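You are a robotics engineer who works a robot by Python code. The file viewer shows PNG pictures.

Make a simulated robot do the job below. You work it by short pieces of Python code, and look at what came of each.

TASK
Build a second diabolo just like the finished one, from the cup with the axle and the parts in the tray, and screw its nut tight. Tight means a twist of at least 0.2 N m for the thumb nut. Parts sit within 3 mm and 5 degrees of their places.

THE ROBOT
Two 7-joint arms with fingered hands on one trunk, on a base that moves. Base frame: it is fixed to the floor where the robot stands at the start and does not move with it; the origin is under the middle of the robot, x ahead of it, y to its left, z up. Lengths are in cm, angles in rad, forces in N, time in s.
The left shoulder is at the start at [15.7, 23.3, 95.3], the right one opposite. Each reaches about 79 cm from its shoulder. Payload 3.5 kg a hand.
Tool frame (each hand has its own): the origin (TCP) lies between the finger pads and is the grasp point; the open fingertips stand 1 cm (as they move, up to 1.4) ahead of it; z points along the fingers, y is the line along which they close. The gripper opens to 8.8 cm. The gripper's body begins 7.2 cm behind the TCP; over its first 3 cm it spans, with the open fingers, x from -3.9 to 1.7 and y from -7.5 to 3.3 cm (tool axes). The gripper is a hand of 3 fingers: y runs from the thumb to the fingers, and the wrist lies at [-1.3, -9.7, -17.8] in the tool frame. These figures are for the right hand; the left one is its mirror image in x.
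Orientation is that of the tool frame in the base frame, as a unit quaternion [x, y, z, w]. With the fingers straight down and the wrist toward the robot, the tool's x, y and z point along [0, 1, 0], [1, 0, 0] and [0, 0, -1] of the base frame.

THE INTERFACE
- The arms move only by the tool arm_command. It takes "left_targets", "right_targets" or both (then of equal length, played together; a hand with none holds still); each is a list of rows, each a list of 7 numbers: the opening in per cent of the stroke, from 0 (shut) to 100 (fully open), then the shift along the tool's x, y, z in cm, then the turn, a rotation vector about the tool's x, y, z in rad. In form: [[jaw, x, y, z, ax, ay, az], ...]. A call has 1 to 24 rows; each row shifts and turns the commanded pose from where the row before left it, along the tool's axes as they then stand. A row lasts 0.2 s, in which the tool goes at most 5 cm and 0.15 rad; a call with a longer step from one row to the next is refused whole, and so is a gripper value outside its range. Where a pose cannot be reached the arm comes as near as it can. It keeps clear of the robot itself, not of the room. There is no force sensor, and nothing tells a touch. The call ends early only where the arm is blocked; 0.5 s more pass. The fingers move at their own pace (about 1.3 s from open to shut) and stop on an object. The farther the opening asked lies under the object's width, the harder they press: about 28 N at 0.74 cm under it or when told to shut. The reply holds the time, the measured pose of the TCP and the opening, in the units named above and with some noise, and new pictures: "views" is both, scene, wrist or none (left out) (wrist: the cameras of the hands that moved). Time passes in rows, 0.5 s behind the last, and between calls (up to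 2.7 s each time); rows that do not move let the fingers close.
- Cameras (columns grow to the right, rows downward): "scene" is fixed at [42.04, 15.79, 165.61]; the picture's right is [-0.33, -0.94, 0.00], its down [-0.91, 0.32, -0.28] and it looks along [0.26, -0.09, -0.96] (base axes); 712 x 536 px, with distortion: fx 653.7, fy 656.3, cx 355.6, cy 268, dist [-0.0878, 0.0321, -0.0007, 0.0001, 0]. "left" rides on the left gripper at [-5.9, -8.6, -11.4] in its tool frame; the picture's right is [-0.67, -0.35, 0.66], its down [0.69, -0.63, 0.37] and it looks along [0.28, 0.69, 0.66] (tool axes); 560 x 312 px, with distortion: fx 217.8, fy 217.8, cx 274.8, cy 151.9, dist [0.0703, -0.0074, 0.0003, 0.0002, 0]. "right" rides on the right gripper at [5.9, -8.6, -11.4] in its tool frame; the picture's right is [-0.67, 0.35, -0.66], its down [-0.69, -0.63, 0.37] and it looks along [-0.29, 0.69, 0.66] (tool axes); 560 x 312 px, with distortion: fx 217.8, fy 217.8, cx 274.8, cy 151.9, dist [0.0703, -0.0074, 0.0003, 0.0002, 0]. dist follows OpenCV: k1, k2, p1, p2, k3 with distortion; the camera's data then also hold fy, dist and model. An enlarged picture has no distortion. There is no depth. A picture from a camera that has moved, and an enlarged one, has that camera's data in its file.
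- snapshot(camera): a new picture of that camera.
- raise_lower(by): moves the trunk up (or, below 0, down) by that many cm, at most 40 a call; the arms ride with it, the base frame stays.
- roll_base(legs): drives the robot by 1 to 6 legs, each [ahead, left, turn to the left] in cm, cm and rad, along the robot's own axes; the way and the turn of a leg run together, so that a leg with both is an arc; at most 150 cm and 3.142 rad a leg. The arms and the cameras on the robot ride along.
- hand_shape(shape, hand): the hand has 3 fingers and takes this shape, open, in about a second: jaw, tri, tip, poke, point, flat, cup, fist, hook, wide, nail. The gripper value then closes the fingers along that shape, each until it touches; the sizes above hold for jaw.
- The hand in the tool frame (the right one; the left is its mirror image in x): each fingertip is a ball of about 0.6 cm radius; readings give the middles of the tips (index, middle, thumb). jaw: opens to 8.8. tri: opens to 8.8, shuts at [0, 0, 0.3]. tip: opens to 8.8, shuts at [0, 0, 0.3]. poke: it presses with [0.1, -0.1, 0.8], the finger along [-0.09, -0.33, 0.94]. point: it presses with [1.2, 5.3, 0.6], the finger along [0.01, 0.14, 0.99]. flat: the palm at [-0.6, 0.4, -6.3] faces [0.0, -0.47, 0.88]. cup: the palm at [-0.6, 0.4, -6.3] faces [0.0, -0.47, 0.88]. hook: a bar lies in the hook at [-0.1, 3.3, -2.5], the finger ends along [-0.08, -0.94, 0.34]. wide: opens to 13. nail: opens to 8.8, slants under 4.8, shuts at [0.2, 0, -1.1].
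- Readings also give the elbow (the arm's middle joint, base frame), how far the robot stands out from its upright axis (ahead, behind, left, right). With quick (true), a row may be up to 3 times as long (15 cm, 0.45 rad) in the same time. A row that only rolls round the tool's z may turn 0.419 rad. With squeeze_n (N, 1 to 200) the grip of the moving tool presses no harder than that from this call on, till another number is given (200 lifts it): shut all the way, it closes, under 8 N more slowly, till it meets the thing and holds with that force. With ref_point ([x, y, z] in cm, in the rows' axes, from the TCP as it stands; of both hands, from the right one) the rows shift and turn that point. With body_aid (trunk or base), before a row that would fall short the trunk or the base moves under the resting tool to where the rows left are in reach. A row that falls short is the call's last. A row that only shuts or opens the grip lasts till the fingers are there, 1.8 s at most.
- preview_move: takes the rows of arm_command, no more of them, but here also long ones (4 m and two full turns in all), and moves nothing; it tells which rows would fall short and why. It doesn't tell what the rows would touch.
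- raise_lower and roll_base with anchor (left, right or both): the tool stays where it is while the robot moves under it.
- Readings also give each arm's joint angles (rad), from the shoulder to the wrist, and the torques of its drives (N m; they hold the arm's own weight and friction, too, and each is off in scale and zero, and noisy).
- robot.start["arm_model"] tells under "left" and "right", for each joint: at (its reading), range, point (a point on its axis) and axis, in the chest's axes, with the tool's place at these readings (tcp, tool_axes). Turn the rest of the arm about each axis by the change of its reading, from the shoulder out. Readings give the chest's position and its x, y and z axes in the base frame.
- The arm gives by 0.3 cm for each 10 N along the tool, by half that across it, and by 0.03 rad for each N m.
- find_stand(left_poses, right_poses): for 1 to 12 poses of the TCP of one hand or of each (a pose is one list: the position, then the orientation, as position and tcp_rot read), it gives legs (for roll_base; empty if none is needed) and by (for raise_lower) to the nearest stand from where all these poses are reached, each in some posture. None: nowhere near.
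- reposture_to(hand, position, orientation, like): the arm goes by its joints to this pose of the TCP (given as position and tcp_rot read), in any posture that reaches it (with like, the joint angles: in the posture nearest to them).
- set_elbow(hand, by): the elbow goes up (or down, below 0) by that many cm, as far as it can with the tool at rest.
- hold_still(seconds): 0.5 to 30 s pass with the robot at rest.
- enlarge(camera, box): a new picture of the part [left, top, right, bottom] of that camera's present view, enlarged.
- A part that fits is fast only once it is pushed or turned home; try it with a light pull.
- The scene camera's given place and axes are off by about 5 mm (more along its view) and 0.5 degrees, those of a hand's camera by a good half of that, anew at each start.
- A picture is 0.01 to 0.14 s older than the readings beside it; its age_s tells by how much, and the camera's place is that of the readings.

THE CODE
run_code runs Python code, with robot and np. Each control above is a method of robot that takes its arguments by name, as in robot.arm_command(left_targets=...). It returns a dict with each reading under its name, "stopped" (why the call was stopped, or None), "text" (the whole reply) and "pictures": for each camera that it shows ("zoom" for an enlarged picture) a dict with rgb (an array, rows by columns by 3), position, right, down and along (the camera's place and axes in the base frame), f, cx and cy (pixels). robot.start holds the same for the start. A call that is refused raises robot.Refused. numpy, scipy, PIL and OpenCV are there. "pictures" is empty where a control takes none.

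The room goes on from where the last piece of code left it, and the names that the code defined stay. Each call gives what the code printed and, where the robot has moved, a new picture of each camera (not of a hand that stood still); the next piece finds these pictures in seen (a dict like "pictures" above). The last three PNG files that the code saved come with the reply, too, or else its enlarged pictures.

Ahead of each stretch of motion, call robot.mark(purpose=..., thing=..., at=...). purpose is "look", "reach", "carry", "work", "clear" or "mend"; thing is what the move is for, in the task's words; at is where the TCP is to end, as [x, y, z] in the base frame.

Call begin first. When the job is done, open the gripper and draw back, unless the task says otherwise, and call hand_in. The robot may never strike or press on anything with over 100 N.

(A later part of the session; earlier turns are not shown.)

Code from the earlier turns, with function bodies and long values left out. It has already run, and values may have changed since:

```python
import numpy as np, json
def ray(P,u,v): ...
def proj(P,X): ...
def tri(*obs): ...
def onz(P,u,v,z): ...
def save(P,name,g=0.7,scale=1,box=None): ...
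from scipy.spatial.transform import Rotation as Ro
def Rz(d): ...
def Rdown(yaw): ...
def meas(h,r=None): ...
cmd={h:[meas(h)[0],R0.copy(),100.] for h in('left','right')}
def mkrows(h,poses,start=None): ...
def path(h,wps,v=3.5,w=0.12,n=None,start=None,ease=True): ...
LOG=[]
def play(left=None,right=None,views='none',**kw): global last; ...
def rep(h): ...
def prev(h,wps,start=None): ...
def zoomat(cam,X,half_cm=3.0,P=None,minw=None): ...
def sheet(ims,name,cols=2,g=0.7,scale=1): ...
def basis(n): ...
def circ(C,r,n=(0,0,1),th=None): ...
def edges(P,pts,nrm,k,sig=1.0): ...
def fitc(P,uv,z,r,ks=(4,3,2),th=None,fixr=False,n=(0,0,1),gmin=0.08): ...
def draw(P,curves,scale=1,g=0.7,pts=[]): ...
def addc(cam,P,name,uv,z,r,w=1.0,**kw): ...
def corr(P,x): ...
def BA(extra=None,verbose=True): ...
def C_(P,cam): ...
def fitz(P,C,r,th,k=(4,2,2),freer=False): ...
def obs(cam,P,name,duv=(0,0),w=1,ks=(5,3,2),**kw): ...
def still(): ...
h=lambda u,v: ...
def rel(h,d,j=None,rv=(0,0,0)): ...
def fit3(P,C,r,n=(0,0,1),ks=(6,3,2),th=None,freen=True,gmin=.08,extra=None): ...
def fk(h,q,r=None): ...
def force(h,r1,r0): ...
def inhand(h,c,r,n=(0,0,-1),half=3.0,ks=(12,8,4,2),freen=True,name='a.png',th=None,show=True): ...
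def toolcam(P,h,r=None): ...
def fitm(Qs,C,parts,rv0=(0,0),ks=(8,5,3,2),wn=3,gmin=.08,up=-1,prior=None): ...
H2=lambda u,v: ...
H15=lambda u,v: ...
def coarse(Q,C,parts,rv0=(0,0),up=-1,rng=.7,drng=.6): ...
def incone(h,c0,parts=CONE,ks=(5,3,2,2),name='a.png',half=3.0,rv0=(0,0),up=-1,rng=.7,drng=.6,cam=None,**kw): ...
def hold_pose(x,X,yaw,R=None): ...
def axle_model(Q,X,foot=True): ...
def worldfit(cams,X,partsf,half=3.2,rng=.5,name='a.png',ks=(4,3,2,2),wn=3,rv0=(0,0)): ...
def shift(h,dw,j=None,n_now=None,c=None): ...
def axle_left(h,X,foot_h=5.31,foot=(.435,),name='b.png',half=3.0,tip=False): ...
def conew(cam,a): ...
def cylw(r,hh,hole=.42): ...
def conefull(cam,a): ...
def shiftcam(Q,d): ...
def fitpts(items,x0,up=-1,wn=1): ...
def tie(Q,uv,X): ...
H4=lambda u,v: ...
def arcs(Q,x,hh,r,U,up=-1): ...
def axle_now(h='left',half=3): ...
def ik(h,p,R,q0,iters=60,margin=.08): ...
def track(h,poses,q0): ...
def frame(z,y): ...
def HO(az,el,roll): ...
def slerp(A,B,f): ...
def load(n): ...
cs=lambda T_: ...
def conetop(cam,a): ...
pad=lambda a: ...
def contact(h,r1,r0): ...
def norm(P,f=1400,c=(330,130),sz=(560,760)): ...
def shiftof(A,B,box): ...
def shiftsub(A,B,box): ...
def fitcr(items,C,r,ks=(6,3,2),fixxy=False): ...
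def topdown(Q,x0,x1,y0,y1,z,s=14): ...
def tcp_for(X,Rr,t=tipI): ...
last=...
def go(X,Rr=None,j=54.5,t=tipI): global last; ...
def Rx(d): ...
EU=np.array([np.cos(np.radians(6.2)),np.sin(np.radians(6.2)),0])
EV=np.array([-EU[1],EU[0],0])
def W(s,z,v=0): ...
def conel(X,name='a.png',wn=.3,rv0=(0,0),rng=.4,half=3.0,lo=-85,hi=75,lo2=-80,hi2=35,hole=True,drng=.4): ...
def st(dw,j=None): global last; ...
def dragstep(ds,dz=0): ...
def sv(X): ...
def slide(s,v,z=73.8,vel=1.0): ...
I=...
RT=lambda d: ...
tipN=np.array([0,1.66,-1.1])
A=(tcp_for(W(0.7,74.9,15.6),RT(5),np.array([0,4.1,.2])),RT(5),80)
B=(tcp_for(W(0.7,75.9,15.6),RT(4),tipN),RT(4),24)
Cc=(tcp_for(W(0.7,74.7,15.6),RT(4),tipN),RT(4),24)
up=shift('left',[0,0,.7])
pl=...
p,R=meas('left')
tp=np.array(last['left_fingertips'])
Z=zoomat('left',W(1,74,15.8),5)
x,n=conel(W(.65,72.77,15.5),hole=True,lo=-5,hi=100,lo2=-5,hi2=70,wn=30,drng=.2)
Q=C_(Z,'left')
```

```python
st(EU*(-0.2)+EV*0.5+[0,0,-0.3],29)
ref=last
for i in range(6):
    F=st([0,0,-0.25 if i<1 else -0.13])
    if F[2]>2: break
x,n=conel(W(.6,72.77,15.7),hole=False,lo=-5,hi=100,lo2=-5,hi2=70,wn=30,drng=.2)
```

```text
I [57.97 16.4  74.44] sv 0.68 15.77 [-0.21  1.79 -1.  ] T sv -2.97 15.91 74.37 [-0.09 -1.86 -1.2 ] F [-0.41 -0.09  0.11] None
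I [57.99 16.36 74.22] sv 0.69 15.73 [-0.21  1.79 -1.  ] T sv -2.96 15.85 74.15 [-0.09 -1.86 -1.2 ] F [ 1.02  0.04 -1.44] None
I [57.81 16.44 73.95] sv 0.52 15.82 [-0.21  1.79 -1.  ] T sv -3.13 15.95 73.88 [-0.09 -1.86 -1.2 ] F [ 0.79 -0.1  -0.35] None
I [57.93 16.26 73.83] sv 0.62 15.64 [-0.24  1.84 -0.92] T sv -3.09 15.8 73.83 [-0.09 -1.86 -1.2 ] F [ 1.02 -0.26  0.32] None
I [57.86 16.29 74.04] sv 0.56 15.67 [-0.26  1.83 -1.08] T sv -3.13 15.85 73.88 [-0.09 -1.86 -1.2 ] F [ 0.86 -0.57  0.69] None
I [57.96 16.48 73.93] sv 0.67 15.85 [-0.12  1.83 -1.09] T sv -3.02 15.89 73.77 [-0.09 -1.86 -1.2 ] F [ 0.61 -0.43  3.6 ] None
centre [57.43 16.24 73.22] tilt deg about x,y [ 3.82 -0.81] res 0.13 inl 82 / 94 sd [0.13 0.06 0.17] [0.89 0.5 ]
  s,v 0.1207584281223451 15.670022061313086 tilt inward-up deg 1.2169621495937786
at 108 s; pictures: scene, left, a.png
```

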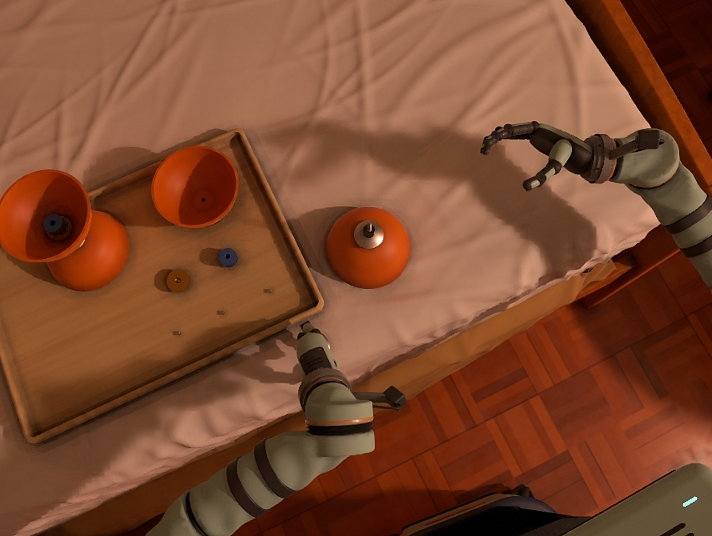

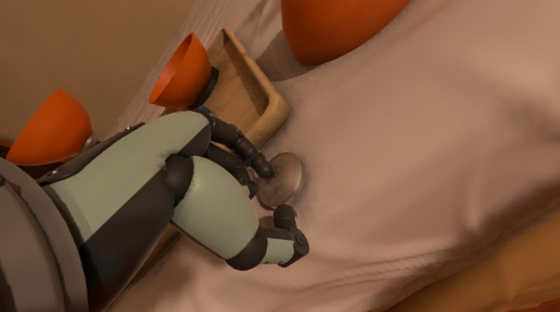

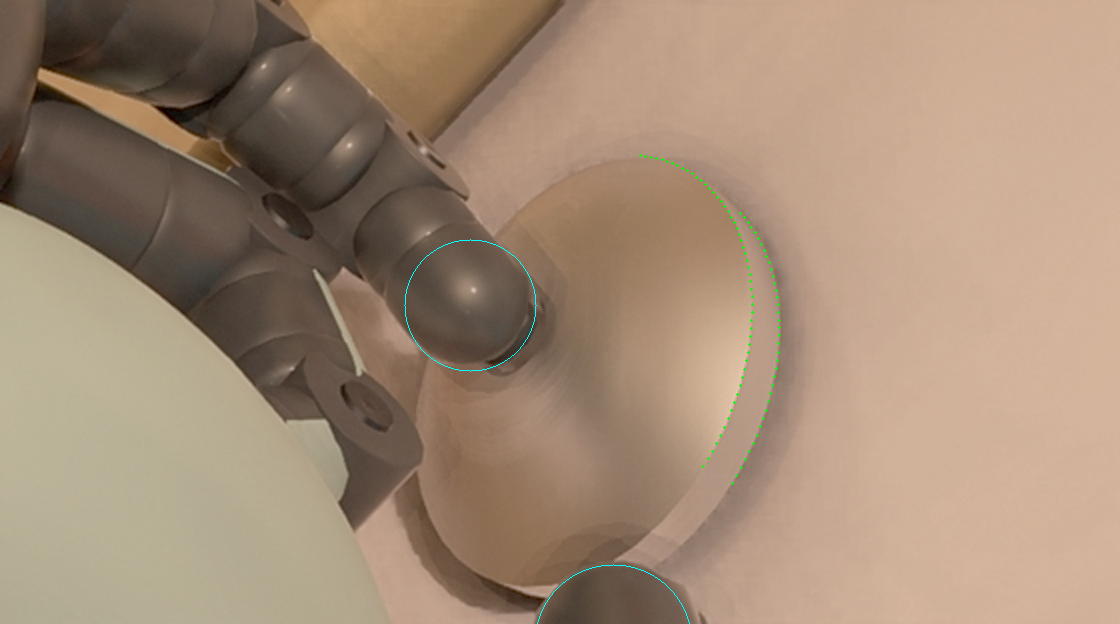

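```python
def conel2(X,arcs,name='a.png',wn=3,rv0=(0,0),rng=.35,half=3.2,drng=.2,prior=None):
    Q=C_(zoomat('left',X,half),'left');d=Q['position']-X;a=np.degrees(np.arctan2(d[1],d[0]))
    parts=[(0,h,r,a+a0,a+a1,1) for h,r,a0,a1 in arcs]
    c=coarse(Q,X,parts,up=1,rng=rng,drng=drng,rv0=rv0)
    x,n,cv_=fitm([Q],c,parts,ks=(4,3,2,2),up=1,wn=wn,rv0=rv0,prior=prior)
    save(draw(Q,cv_[0],2,.6),name,1);print('  sv',sv(x[:3]),'tilt to wall deg',np.degrees(np.arctan2(n@EU,n[2])),'side',np.degrees(np.arcsin(n@EV)));return x,n
AR=[(0,2.1,-25,110),(-.42,2.1,-20,65),(0,2.1,-115,-55)]
x,n=conel2(W(.6,72.77,15.75),AR)
Zt0=zoomat('scene',np.array([63,14,73.5]),5)
F=st(EU*0.7+[0,0,-.05]);F=st(EU*0.7)
x,n=conel2(W(1.9,72.77,15.75),AR)
```

```text
centre [57.74 16.39 72.78] tilt deg about x,y [ 0.37 -0.57] res 0.24 inl 129 / 143 sd [0.01 0.01 0.01] [0.18 0.21]
  sv [ 0.44 15.79 72.78] tilt to wall deg -0.6074520935404895 side -0.30509774862201217
I [58.33 16.41 74.  ] sv 1.04 15.74 [-0.24  1.66 -1.27] T sv -2.47 15.9 73.65 [-0.09 -1.86 -1.2 ] F [-0.92 -0.29  4.67] None
I [59.02 16.46 73.95] sv 1.72 15.72 [-0.22  1.81 -1.1 ] T sv -1.94 15.87 73.78 [-0.09 -1.86 -1.2 ] F [-3.16 -0.1   8.65] None
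centre [58.97 16.53 72.41] tilt deg about x,y [1.79 0.53] res 0.2 inl 99 / 126 sd [0.01 0.01 0.01] [0.19 0.21]
  sv [ 1.68 15.8  72.41] tilt to wall deg 0.33350604859463945 side -1.836999825993007
at 109 s; pictures: scene, left, a.png
```

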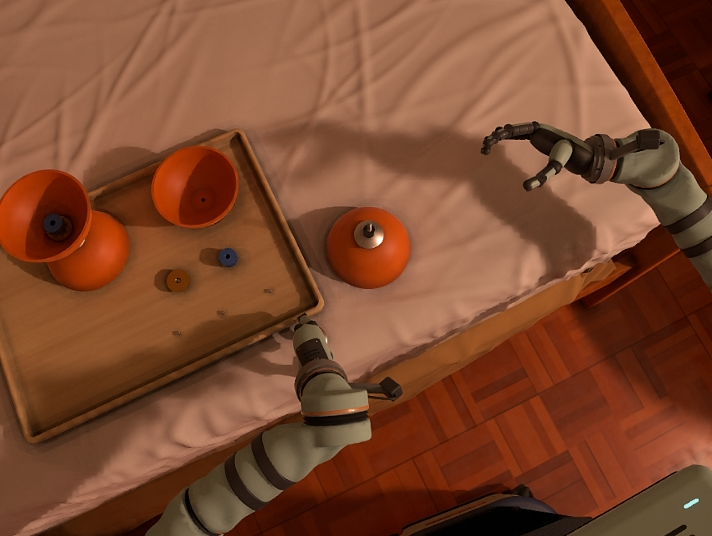

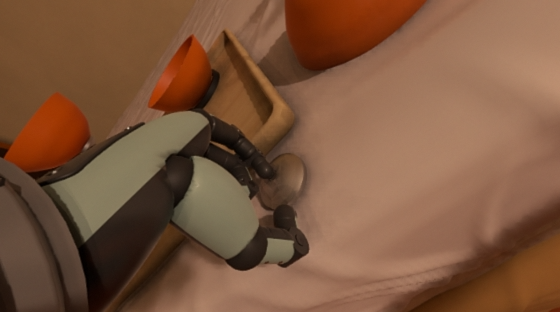

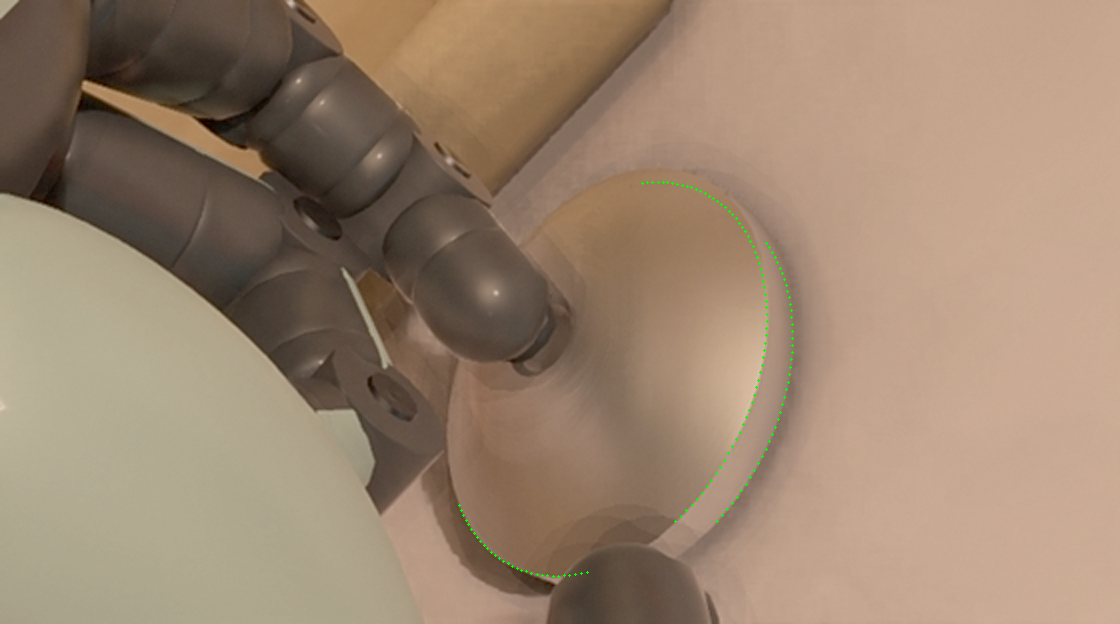

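```python
F=st(EU*0.5+[0,0,.14])
for i in range(4):
    F=st(EU*0.22+[0,0,float(np.clip((F[2]-3.5)*0.015,-.06,.06))])
    if -F@EU>1.2*F[2]+1: break
p,R=meas('left');I=p+R@np.array([-.21,1.79,-1.05])
x,n=conel2(np.r_[I[:2]-EU[:2]*.1,72.77],AR,drng=0)
```

```text
I [59.83 16.65 73.88] sv 2.55 15.82 [-0.06  1.95 -0.98] T sv -1.26 15.81 73.82 [-0.09 -1.86 -1.2 ] F [-0.38 -0.73  4.03] None
I [59.97 16.65 73.91] sv 2.69 15.8 [-0.12  1.98 -0.93] T sv -1.16 15.85 73.9 [-0.09 -1.86 -1.2 ] F [-0.7  -0.58  3.45] None
I [60.02 16.76 74.02] sv 2.75 15.9 [-0.07  1.87 -1.04] T sv -0.98 15.9 73.91 [-0.09 -1.86 -1.2 ] F [-4.24  0.13  4.12] None
I [60.18 16.81 74.13] sv 2.92 15.93 [-0.1   1.78 -1.01] T sv -0.73 15.96 74.03 [-0.09 -1.86 -1.2 ] F [-4.23  0.16  4.81] None
I [60.48 16.5  74.04] sv 3.18 15.6 [-0.24  1.79 -1.09] T sv -0.47 15.76 73.88 [-0.09 -1.86 -1.2 ] F [-5.39 -1.21  3.99] None
centre [59.85 16.49 72.85] tilt deg about x,y [0.16 3.12] res 0.55 inl 72 / 140 sd [0.02 0.01 0.02] [0.28 0.28]
  sv [ 2.56 15.66 72.85] tilt to wall deg 3.0855360593703214 side -0.49990450078988746
at 112 s; pictures: scene, left, a.png
```

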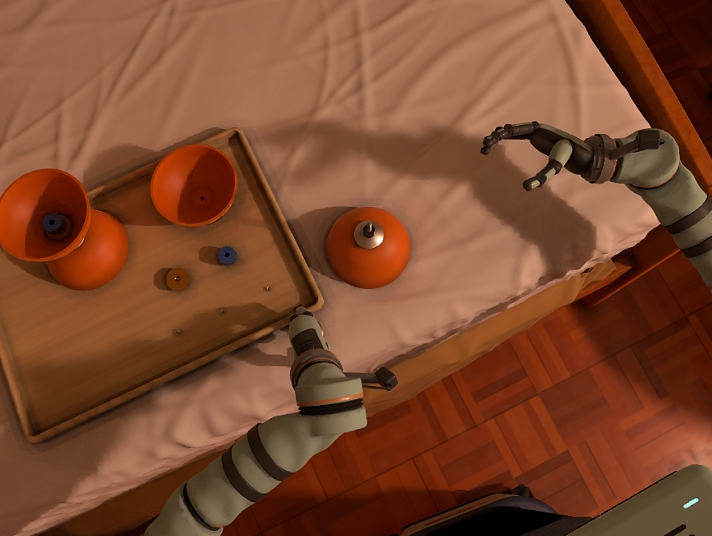

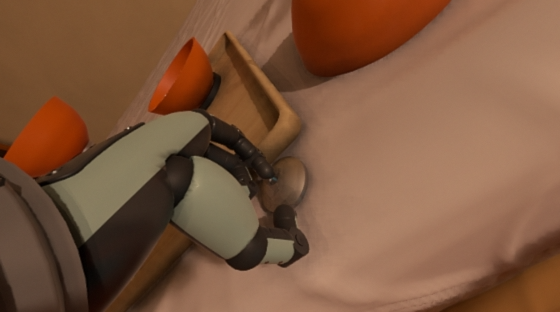

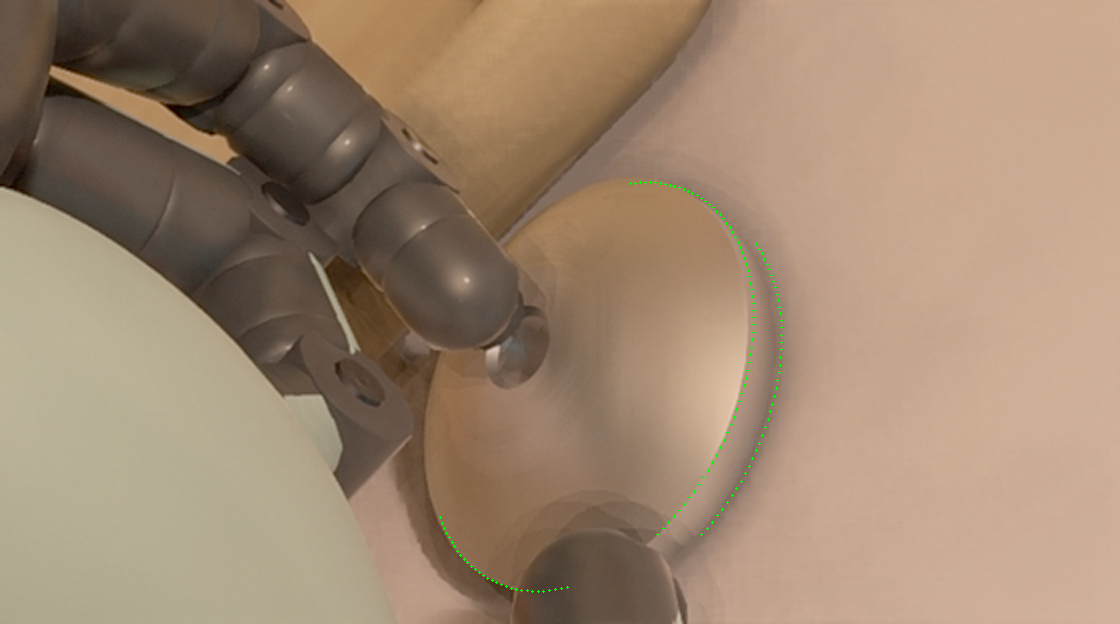

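```python
robot.mark(purpose='mend',thing='second cone',at=list(np.round(W(0.8,75.0,15.8),1)))
play(left=path('left',[shift('left',EU*(-0.4)+[0,0,3.2])],n=3))
last=robot.hand_shape(shape='tip',hand='left');LOG.append(last);cmd['left'][2]=100
print(last['left_fingertips'])
tipP=np.array([0,1.92,0.3])
Cc=(tcp_for(W(2.5,75.1,15.85),RT(4),tipP),RT(4),30)
a=(Cc[0]+[0,0,.6],RT(4),30)
play(left=[a]*4+[Cc])
ref=last
p,R=meas('left');tp=np.array(last['left_fingertips']);print(sv(p+R@tp[0]),sv(p+R@tp[2]))
x,n=conel(W(2.55,72.77,15.75),hole=True,lo=-5,hi=100,lo2=-5,hi2=70,wn=30,drng=.2)
Z=zoomat('left',W(2,74.5,15.8),5);save(Z,'b.png',.7,2)
```

```text
left p [58.57 16.68 75.99] err [ 0.02 -0.12  0.25] rot err deg [-0.05 -0.06 -0.12] gap 2.77 
  tips [[-0.1, 1.9, -1.01], [0.73, -0.24, -3.9], [-0.09, -1.86, -1.2]] 
  q [1.295, 1.033, -0.723, 2.171, 1.386, -2.065, 1.97] elbow [36.83, 42.75, 86.19]
[[0.04, 4.85, 0.18], [0.73, -0.24, -3.9], [-0.11, -4.79, 0.13]]
left p [57.56 16.35 75.45] err [-0.29 -0.12  0.18] rot err deg [-0.05  0.1  -0.28] gap 2.45 
  tips [[-0.05, 1.7, 0.32], [0.82, -0.24, -4.05], [0.03, -1.96, 0.32]] 
  q [1.285, 1.03, -0.738, 2.199, 1.381, -2.08, 2.004] elbow [36.94, 42.65, 85.66]
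[ 1.98 15.71 75.25] [-1.67 15.8  75.  ]
centre [59.56 16.46 73.11] tilt deg about x,y [-0.11  4.07] res 0.37 inl 117 / 178 sd [0.02 0.01 0.02] [0.28 0.36]
  s,v 2.266447367511524 15.653191987353933 tilt inward-up deg -4.060693603397375
at 115 s; pictures: scene, left, a.png, b.png
```

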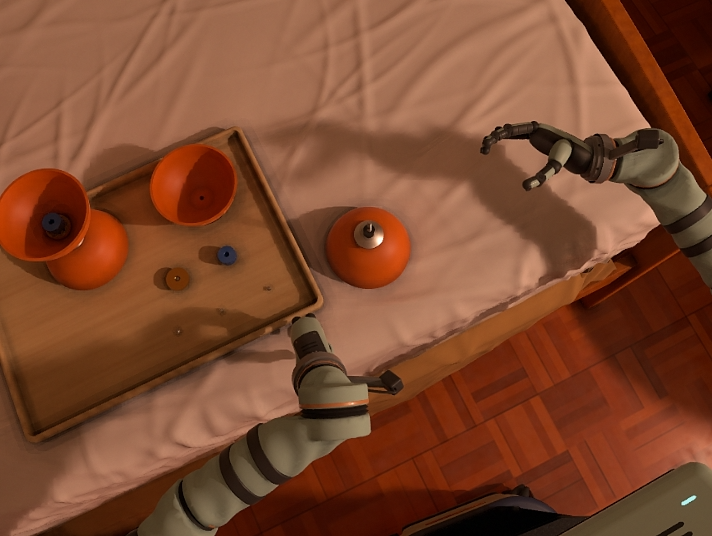

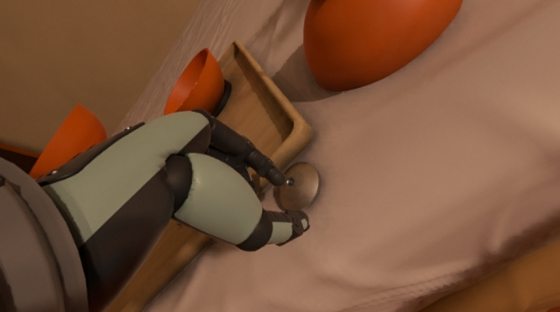

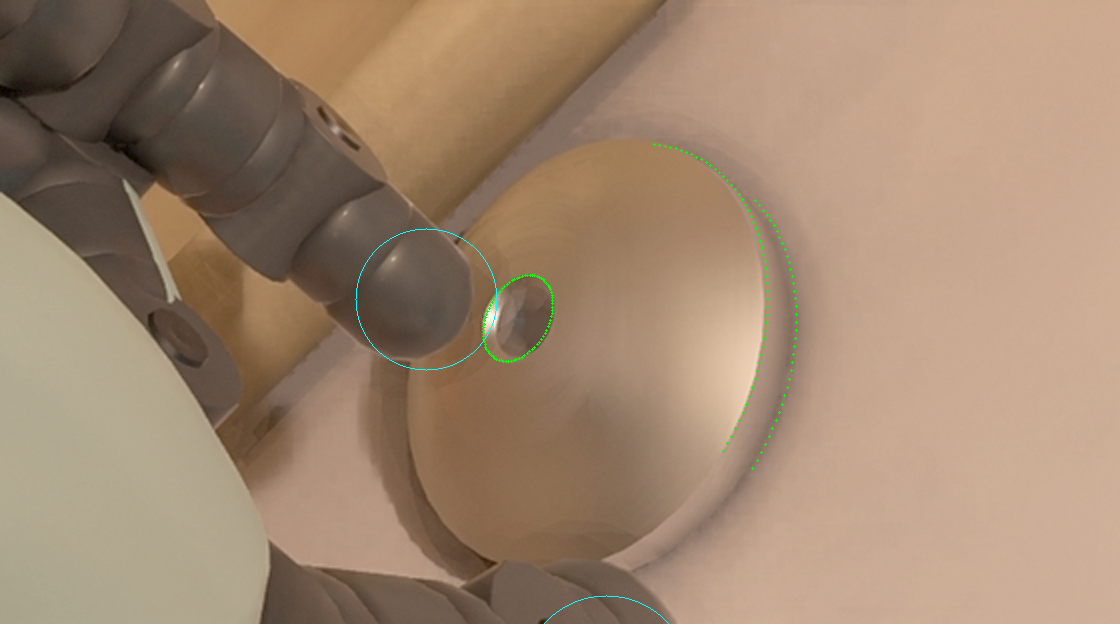

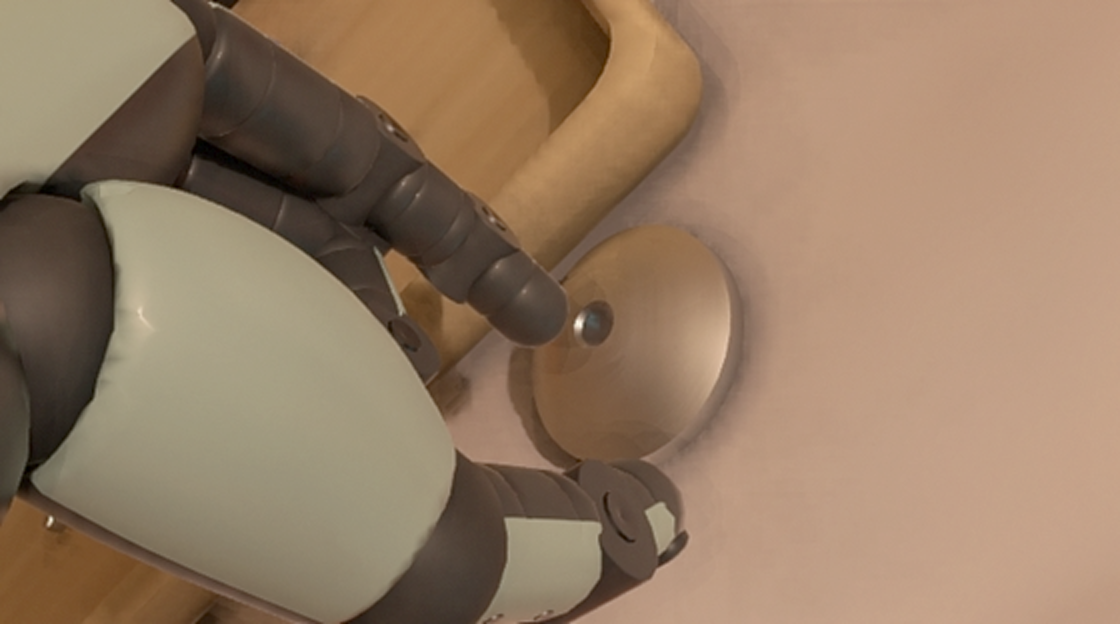

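```python
st(EU*0.4+EV*0.06+[0,0,-0.9])
ref=last
for i in range(7):
    F=st([0,0,-0.3 if i<1 else -0.14])
    if F[2]>3: break
Z=zoomat('left',W(2.5,73.3,15.8),3.2);save(Z,'b.png',.6,2)
```

```text
I [59.99 16.72 74.22] sv 2.72 15.87 [0.03 1.89 0.39] T sv -1.14 15.87 74.0 [ 0.02 -1.97  0.35] F [ 0.   -0.22  0.01] None
I [60.22 16.6  74.2 ] sv 2.94 15.72 [-0.03  1.93  0.24] T sv -0.94 15.78 73.81 [ 0.02 -1.97  0.35] F [-1.85  1.29  4.11] None
at 116 s; pictures: scene, left, b.png
```

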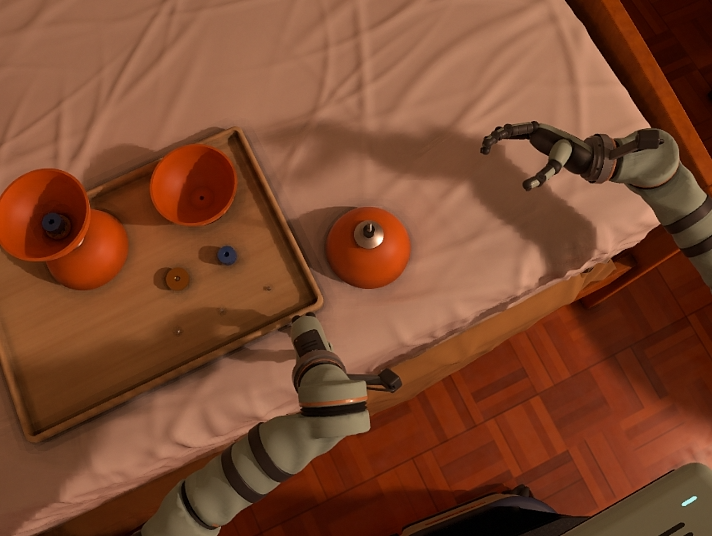

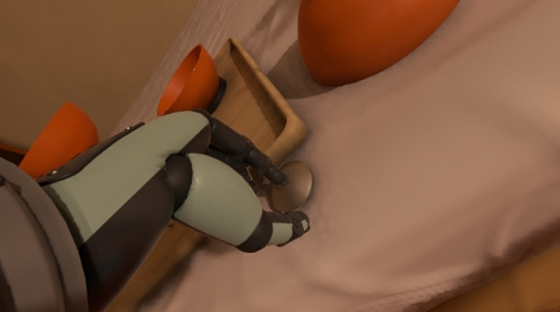

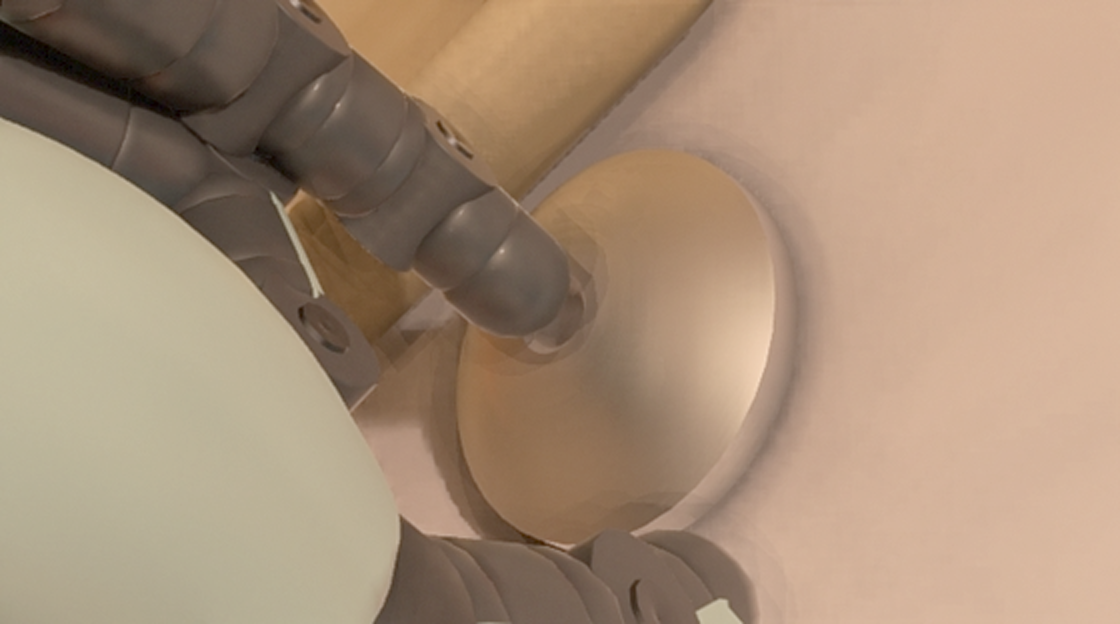

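```python
st(EU*(-0.12)+[0,0,0.25]);st(EU*(-0.33))
Z=zoomat('left',W(2.5,73.3,15.8),3.2);save(Z,'a.png',.6,2)
ref=last
for i in range(6):
    F=st([0,0,-0.22 if i<1 else -0.13])
    if F[2]>3: break
Z=zoomat('left',W(2.5,73.3,15.8),3.2);save(Z,'b.png',.6,2)
```

```text
I [59.92 16.62 74.  ] sv 2.64 15.78 [-0.01  1.85  0.44] T sv -1.18 15.83 73.83 [ 0.02 -1.97  0.35] F [-0.97  0.41  1.  ] None
I [59.67 16.46 74.02] sv 2.37 15.64 [-0.01  1.85  0.44] T sv -1.45 15.68 73.85 [ 0.02 -1.97  0.35] F [-0.04 -0.37  0.5 ] None
I [59.64 16.48 73.9 ] sv 2.34 15.66 [-0.01  1.85  0.44] T sv -1.48 15.71 73.73 [ 0.02 -1.97  0.35] F [ 1.11 -0.43  0.41] None
I [59.7  16.49 73.71] sv 2.4 15.67 [-0.01  1.85  0.44] T sv -1.41 15.71 73.53 [ 0.02 -1.97  0.35] F [-0.42  0.75  0.78] None
I [59.69 16.54 73.84] sv 2.4 15.72 [0.04 1.92 0.32] T sv -1.47 15.72 73.55 [ 0.02 -1.97  0.35] F [0.5  0.17 1.74] None
I [59.53 16.54 73.73] sv 2.25 15.74 [0.01 1.86 0.38] T sv -1.58 15.77 73.48 [ 0.02 -1.97  0.35] F [ 0.77 -0.14  4.45] None
at 120 s; pictures: scene, left, a.png, b.png
```

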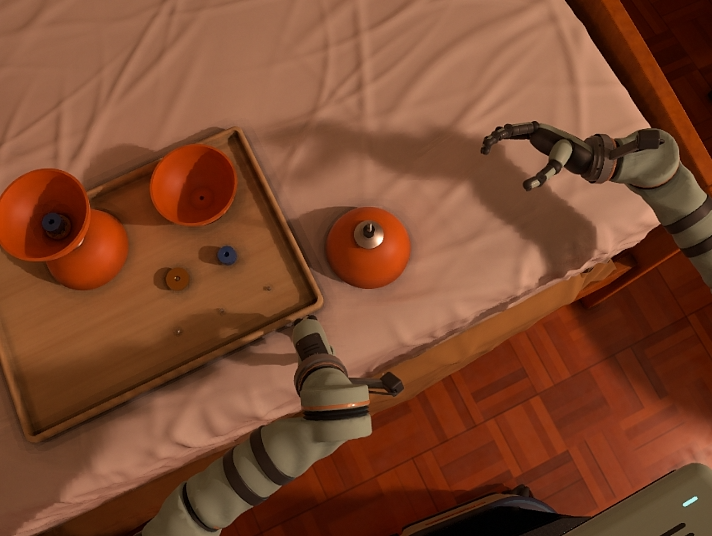

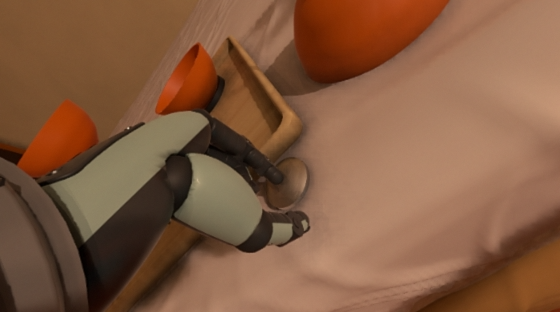

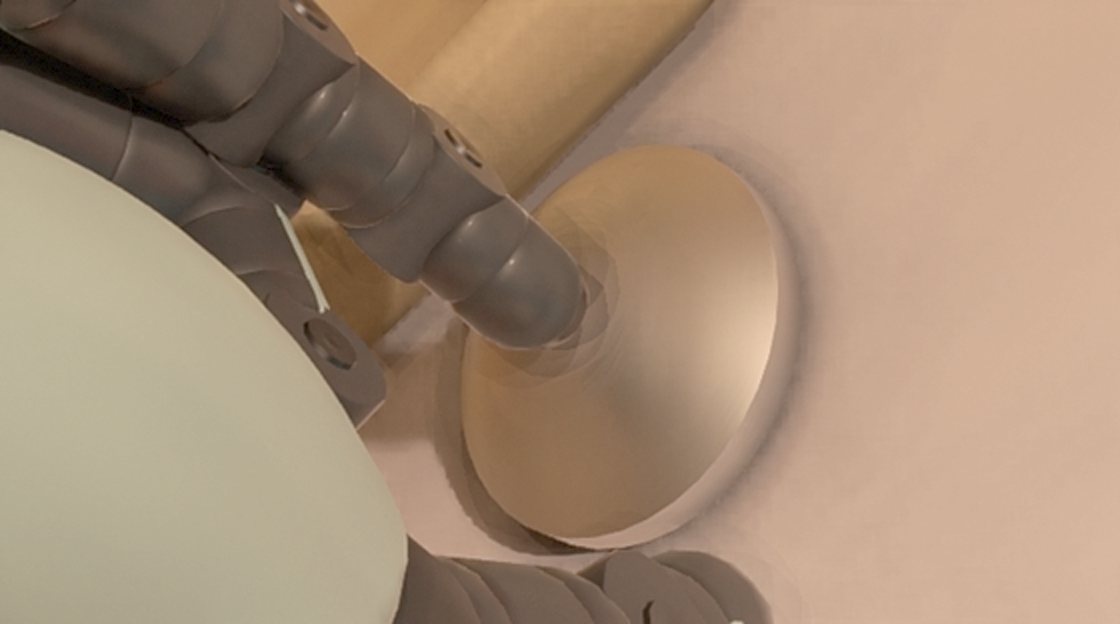

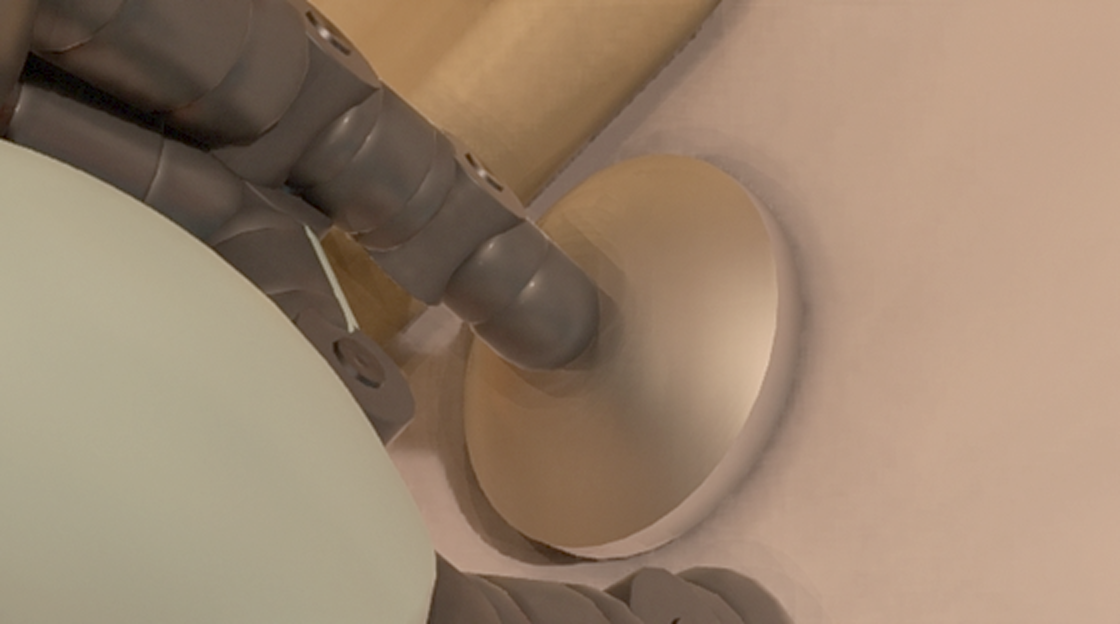

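```python
ims=[]
def look(X=None):
    Z=zoomat('left',W(2.6,73.5,15.8) if X is None else X,3.4);im=(255*(Z['rgb']/255.)**.6).astype(np.uint8);ims.append(im);return Z
for d,z in[(.3,.08),(.25,.05),(.2,.08),(.2,.1)]:
    F=st(EU*d+[0,0,z]);look()
sheet(ims[-4:],'a.png',2,1)
```

```text
I [59.75 16.48 73.78] sv 2.45 15.65 [-0.12  1.84  0.3 ] T sv -1.34 15.8 73.46 [ 0.02 -1.97  0.35] F [-0.72 -0.01  5.04] None
I [59.68 16.59 73.83] sv 2.4 15.77 [-0.01  1.56  0.3 ] T sv -1.12 15.81 73.53 [ 0.02 -1.97  0.35] F [-1.83  0.71  4.38] None
I [60.2  16.39 73.99] sv 2.9 15.52 [-0.08  1.79  0.29] T sv -0.85 15.63 73.67 [ 0.02 -1.97  0.35] F [-3.11  0.73  2.21] None
I [60.27 16.56 73.95] sv 2.98 15.68 [-0.08  1.79  0.29] T sv -0.76 15.79 73.64 [ 0.02 -1.97  0.35] F [-3.44 -0.23  0.29] None
at 123 s; pictures: scene, left, a.png
```

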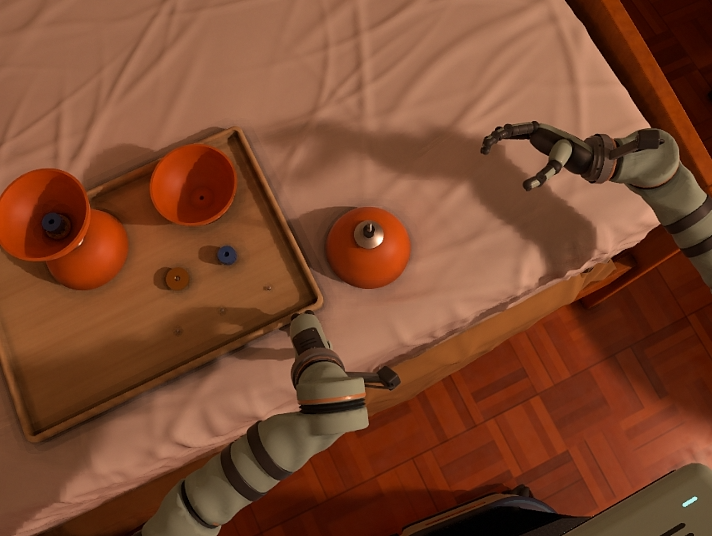

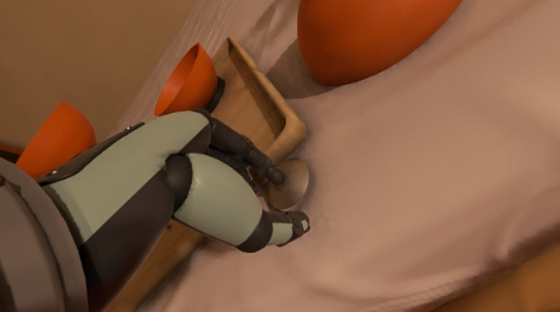

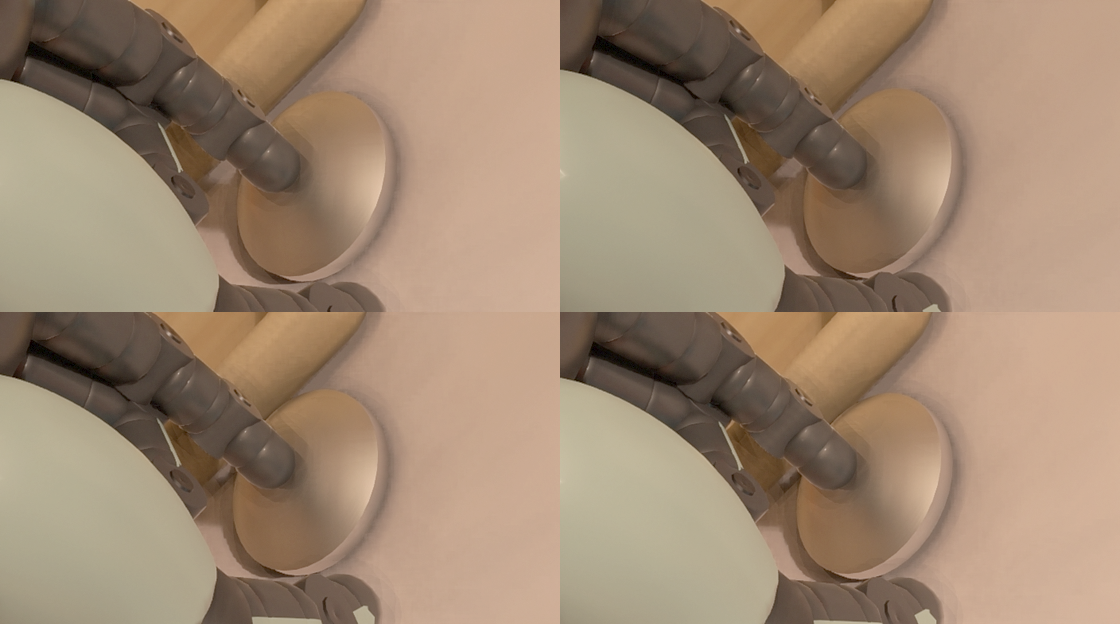

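```python
for d,z in[(.2,.14),(.2,.17)]:
    F=st(EU*d+[0,0,z]);Z=look()
sheet(ims[-4:],'a.png',2,1);save(Z,'b.png',.6,2)
```

```text
I [60.58 16.58 74.15] sv 3.29 15.66 [-0.08  1.79  0.29] T sv -0.45 15.78 73.84 [ 0.02 -1.97  0.35] F [-4.58 -0.88  1.43] None
I [60.74 16.58 74.25] sv 3.45 15.64 [-0.08  1.79  0.29] T sv -0.29 15.76 73.94 [ 0.02 -1.97  0.35] F [-5.36 -1.29  2.19] None
at 124 s; pictures: scene, left, a.png, b.png
```

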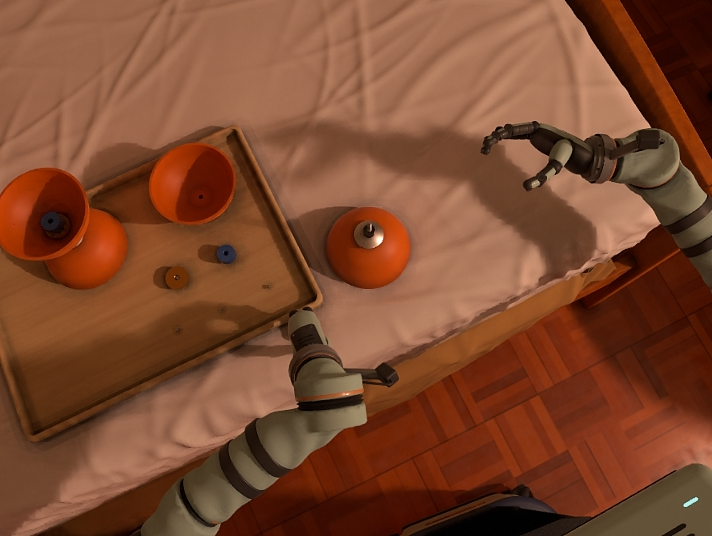

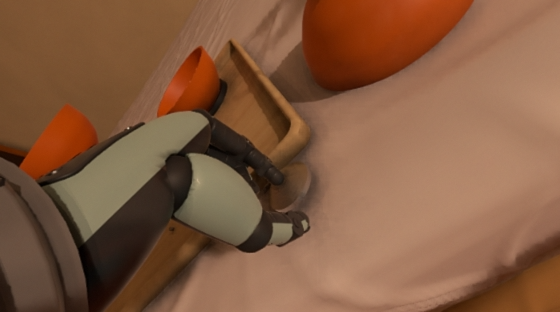

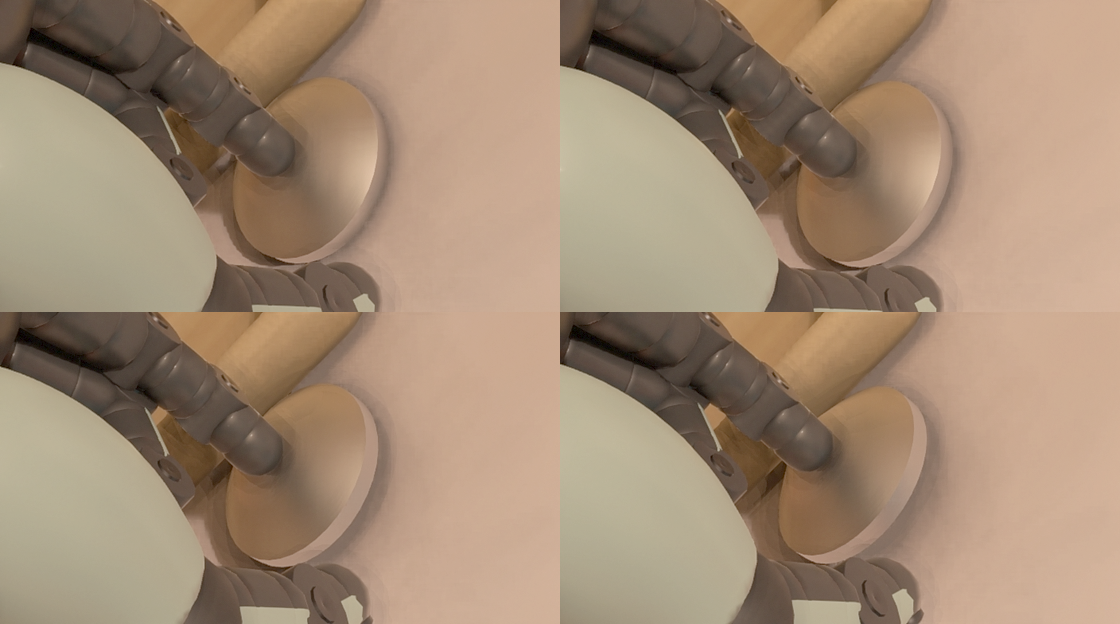

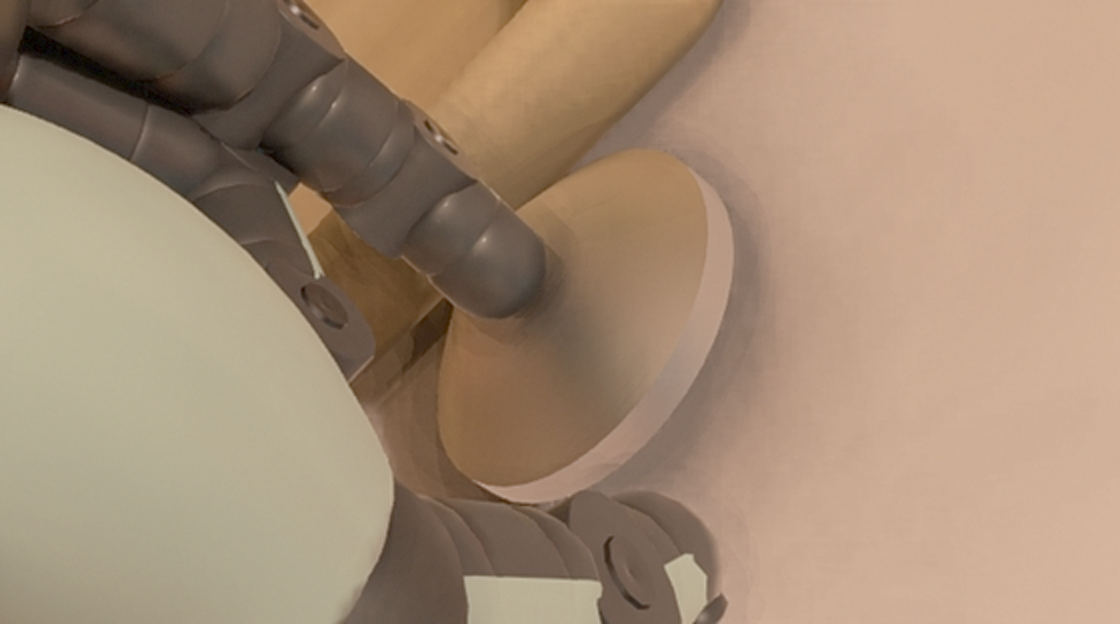

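```python
def tiltfit(th0,ths=(-8,-4,0,4,8),arcs=[(0,2.1,-70,70),(-.42,2.1,-60,60)],name='a.png',c0=None):
    p,R=meas('left');I=p+R@np.array([-.03,1.8,.3])
    best=None;Q=C_(zoomat('left',I-[0,0,.8]-EU*.5,3.4),'left')
    import io,contextlib
    for t in ths:
        th=np.radians(th0+t);n0=EU*np.sin(th)+np.array([0,0,np.cos(th)]);X=I-n0*1.15 if c0 is None else c0
        rv=np.cross([0,0,1],EU)*th;M=Ro.from_rotvec(rv).as_matrix();d=M.T@(Q['position']-X);a=np.degrees(np.arctan2(d[1],d[0]))
        parts=[(0,h,r,a+a0,a+a1,1) for h,r,a0,a1 in arcs]
        c=coarse(Q,X,parts,up=1,rng=.35,drng=.0,rv0=rv[:2])
        s=io.StringIO()
        with contextlib.redirect_stdout(s): x,n,cv_=fitm([Q],c,parts,ks=(4,3,2,2),up=1,wn=1,rv0=rv[:2],prior=3)
        t_=s.getvalue();inl=int(t_.split('inl')[1].split('/')[0])
        if best is None or inl>best[0]: best=(inl,x,n,cv_,t_)
    _,x,n,cv_,t_=best;print(t_.strip())
    save(draw(Q,cv_[0],2,.6),name,1);th=np.degrees(np.arctan2(n@EU,n[2]))
    print('  sv',sv(x[:3]),'tilt',round(th,1),'side',round(np.degrees(np.arcsin(n@EV)),1),'ball rel hole',sv(I)-sv(x[:3]+.82*n),'low',round(x[2]-.42*n[2]-2.1*np.sqrt(1-n[2]**2),2));return x,n,th
x,n,th=tiltfit(15)
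for d,z in[(.22,.2),(.22,.17)]:
    F=st(EU*d+[0,0,z]);x,n,th=tiltfit(th+7,name='b.png')
```

```text
centre [60.57 16.8  73.31] tilt deg about x,y [-0.31 12.56] res 0.24 inl 136 / 139 sd [0.05 0.04 0.09] [0.4  0.54]
  sv [ 3.31 15.89 73.31] tilt 12.5 side -1.0 ball rel hole [-0.02 -0.18  0.13] low 72.44
I [60.91 16.58 74.57] sv 3.62 15.63 [-0.08  1.79  0.29] T sv -0.12 15.74 74.26 [ 0.02 -1.97  0.35] F [-4.07 -0.86  1.4 ] None
centre [60.9  16.79 73.21] tilt deg about x,y [-1.62 20.29] res 0.27 inl 130 / 136 sd [0.07 0.05 0.12] [0.46 0.6 ]
  sv [ 3.63 15.84 73.21] tilt 20.3 side -0.6 ball rel hole [-0.28 -0.16  0.58] low 72.09
I [61.11 16.57 74.66] sv 3.82 15.6 [-0.03  1.87  0.31] T sv -0.01 15.66 74.36 [ 0.02 -1.97  0.35] F [-5.02 -0.48  2.66] None
centre [61.23 16.83 73.27] tilt deg about x,y [-3.31 27.64] res 0.02 inl 131 / 139 sd [0.06 0.05 0.1 ] [0.3  0.42]
  sv [ 3.96 15.84 73.27] tilt 27.8 side 0.3 ball rel hole [-0.6  -0.25  0.66] low 71.92
at 125 s; pictures: scene, left, a.png, b.png
```

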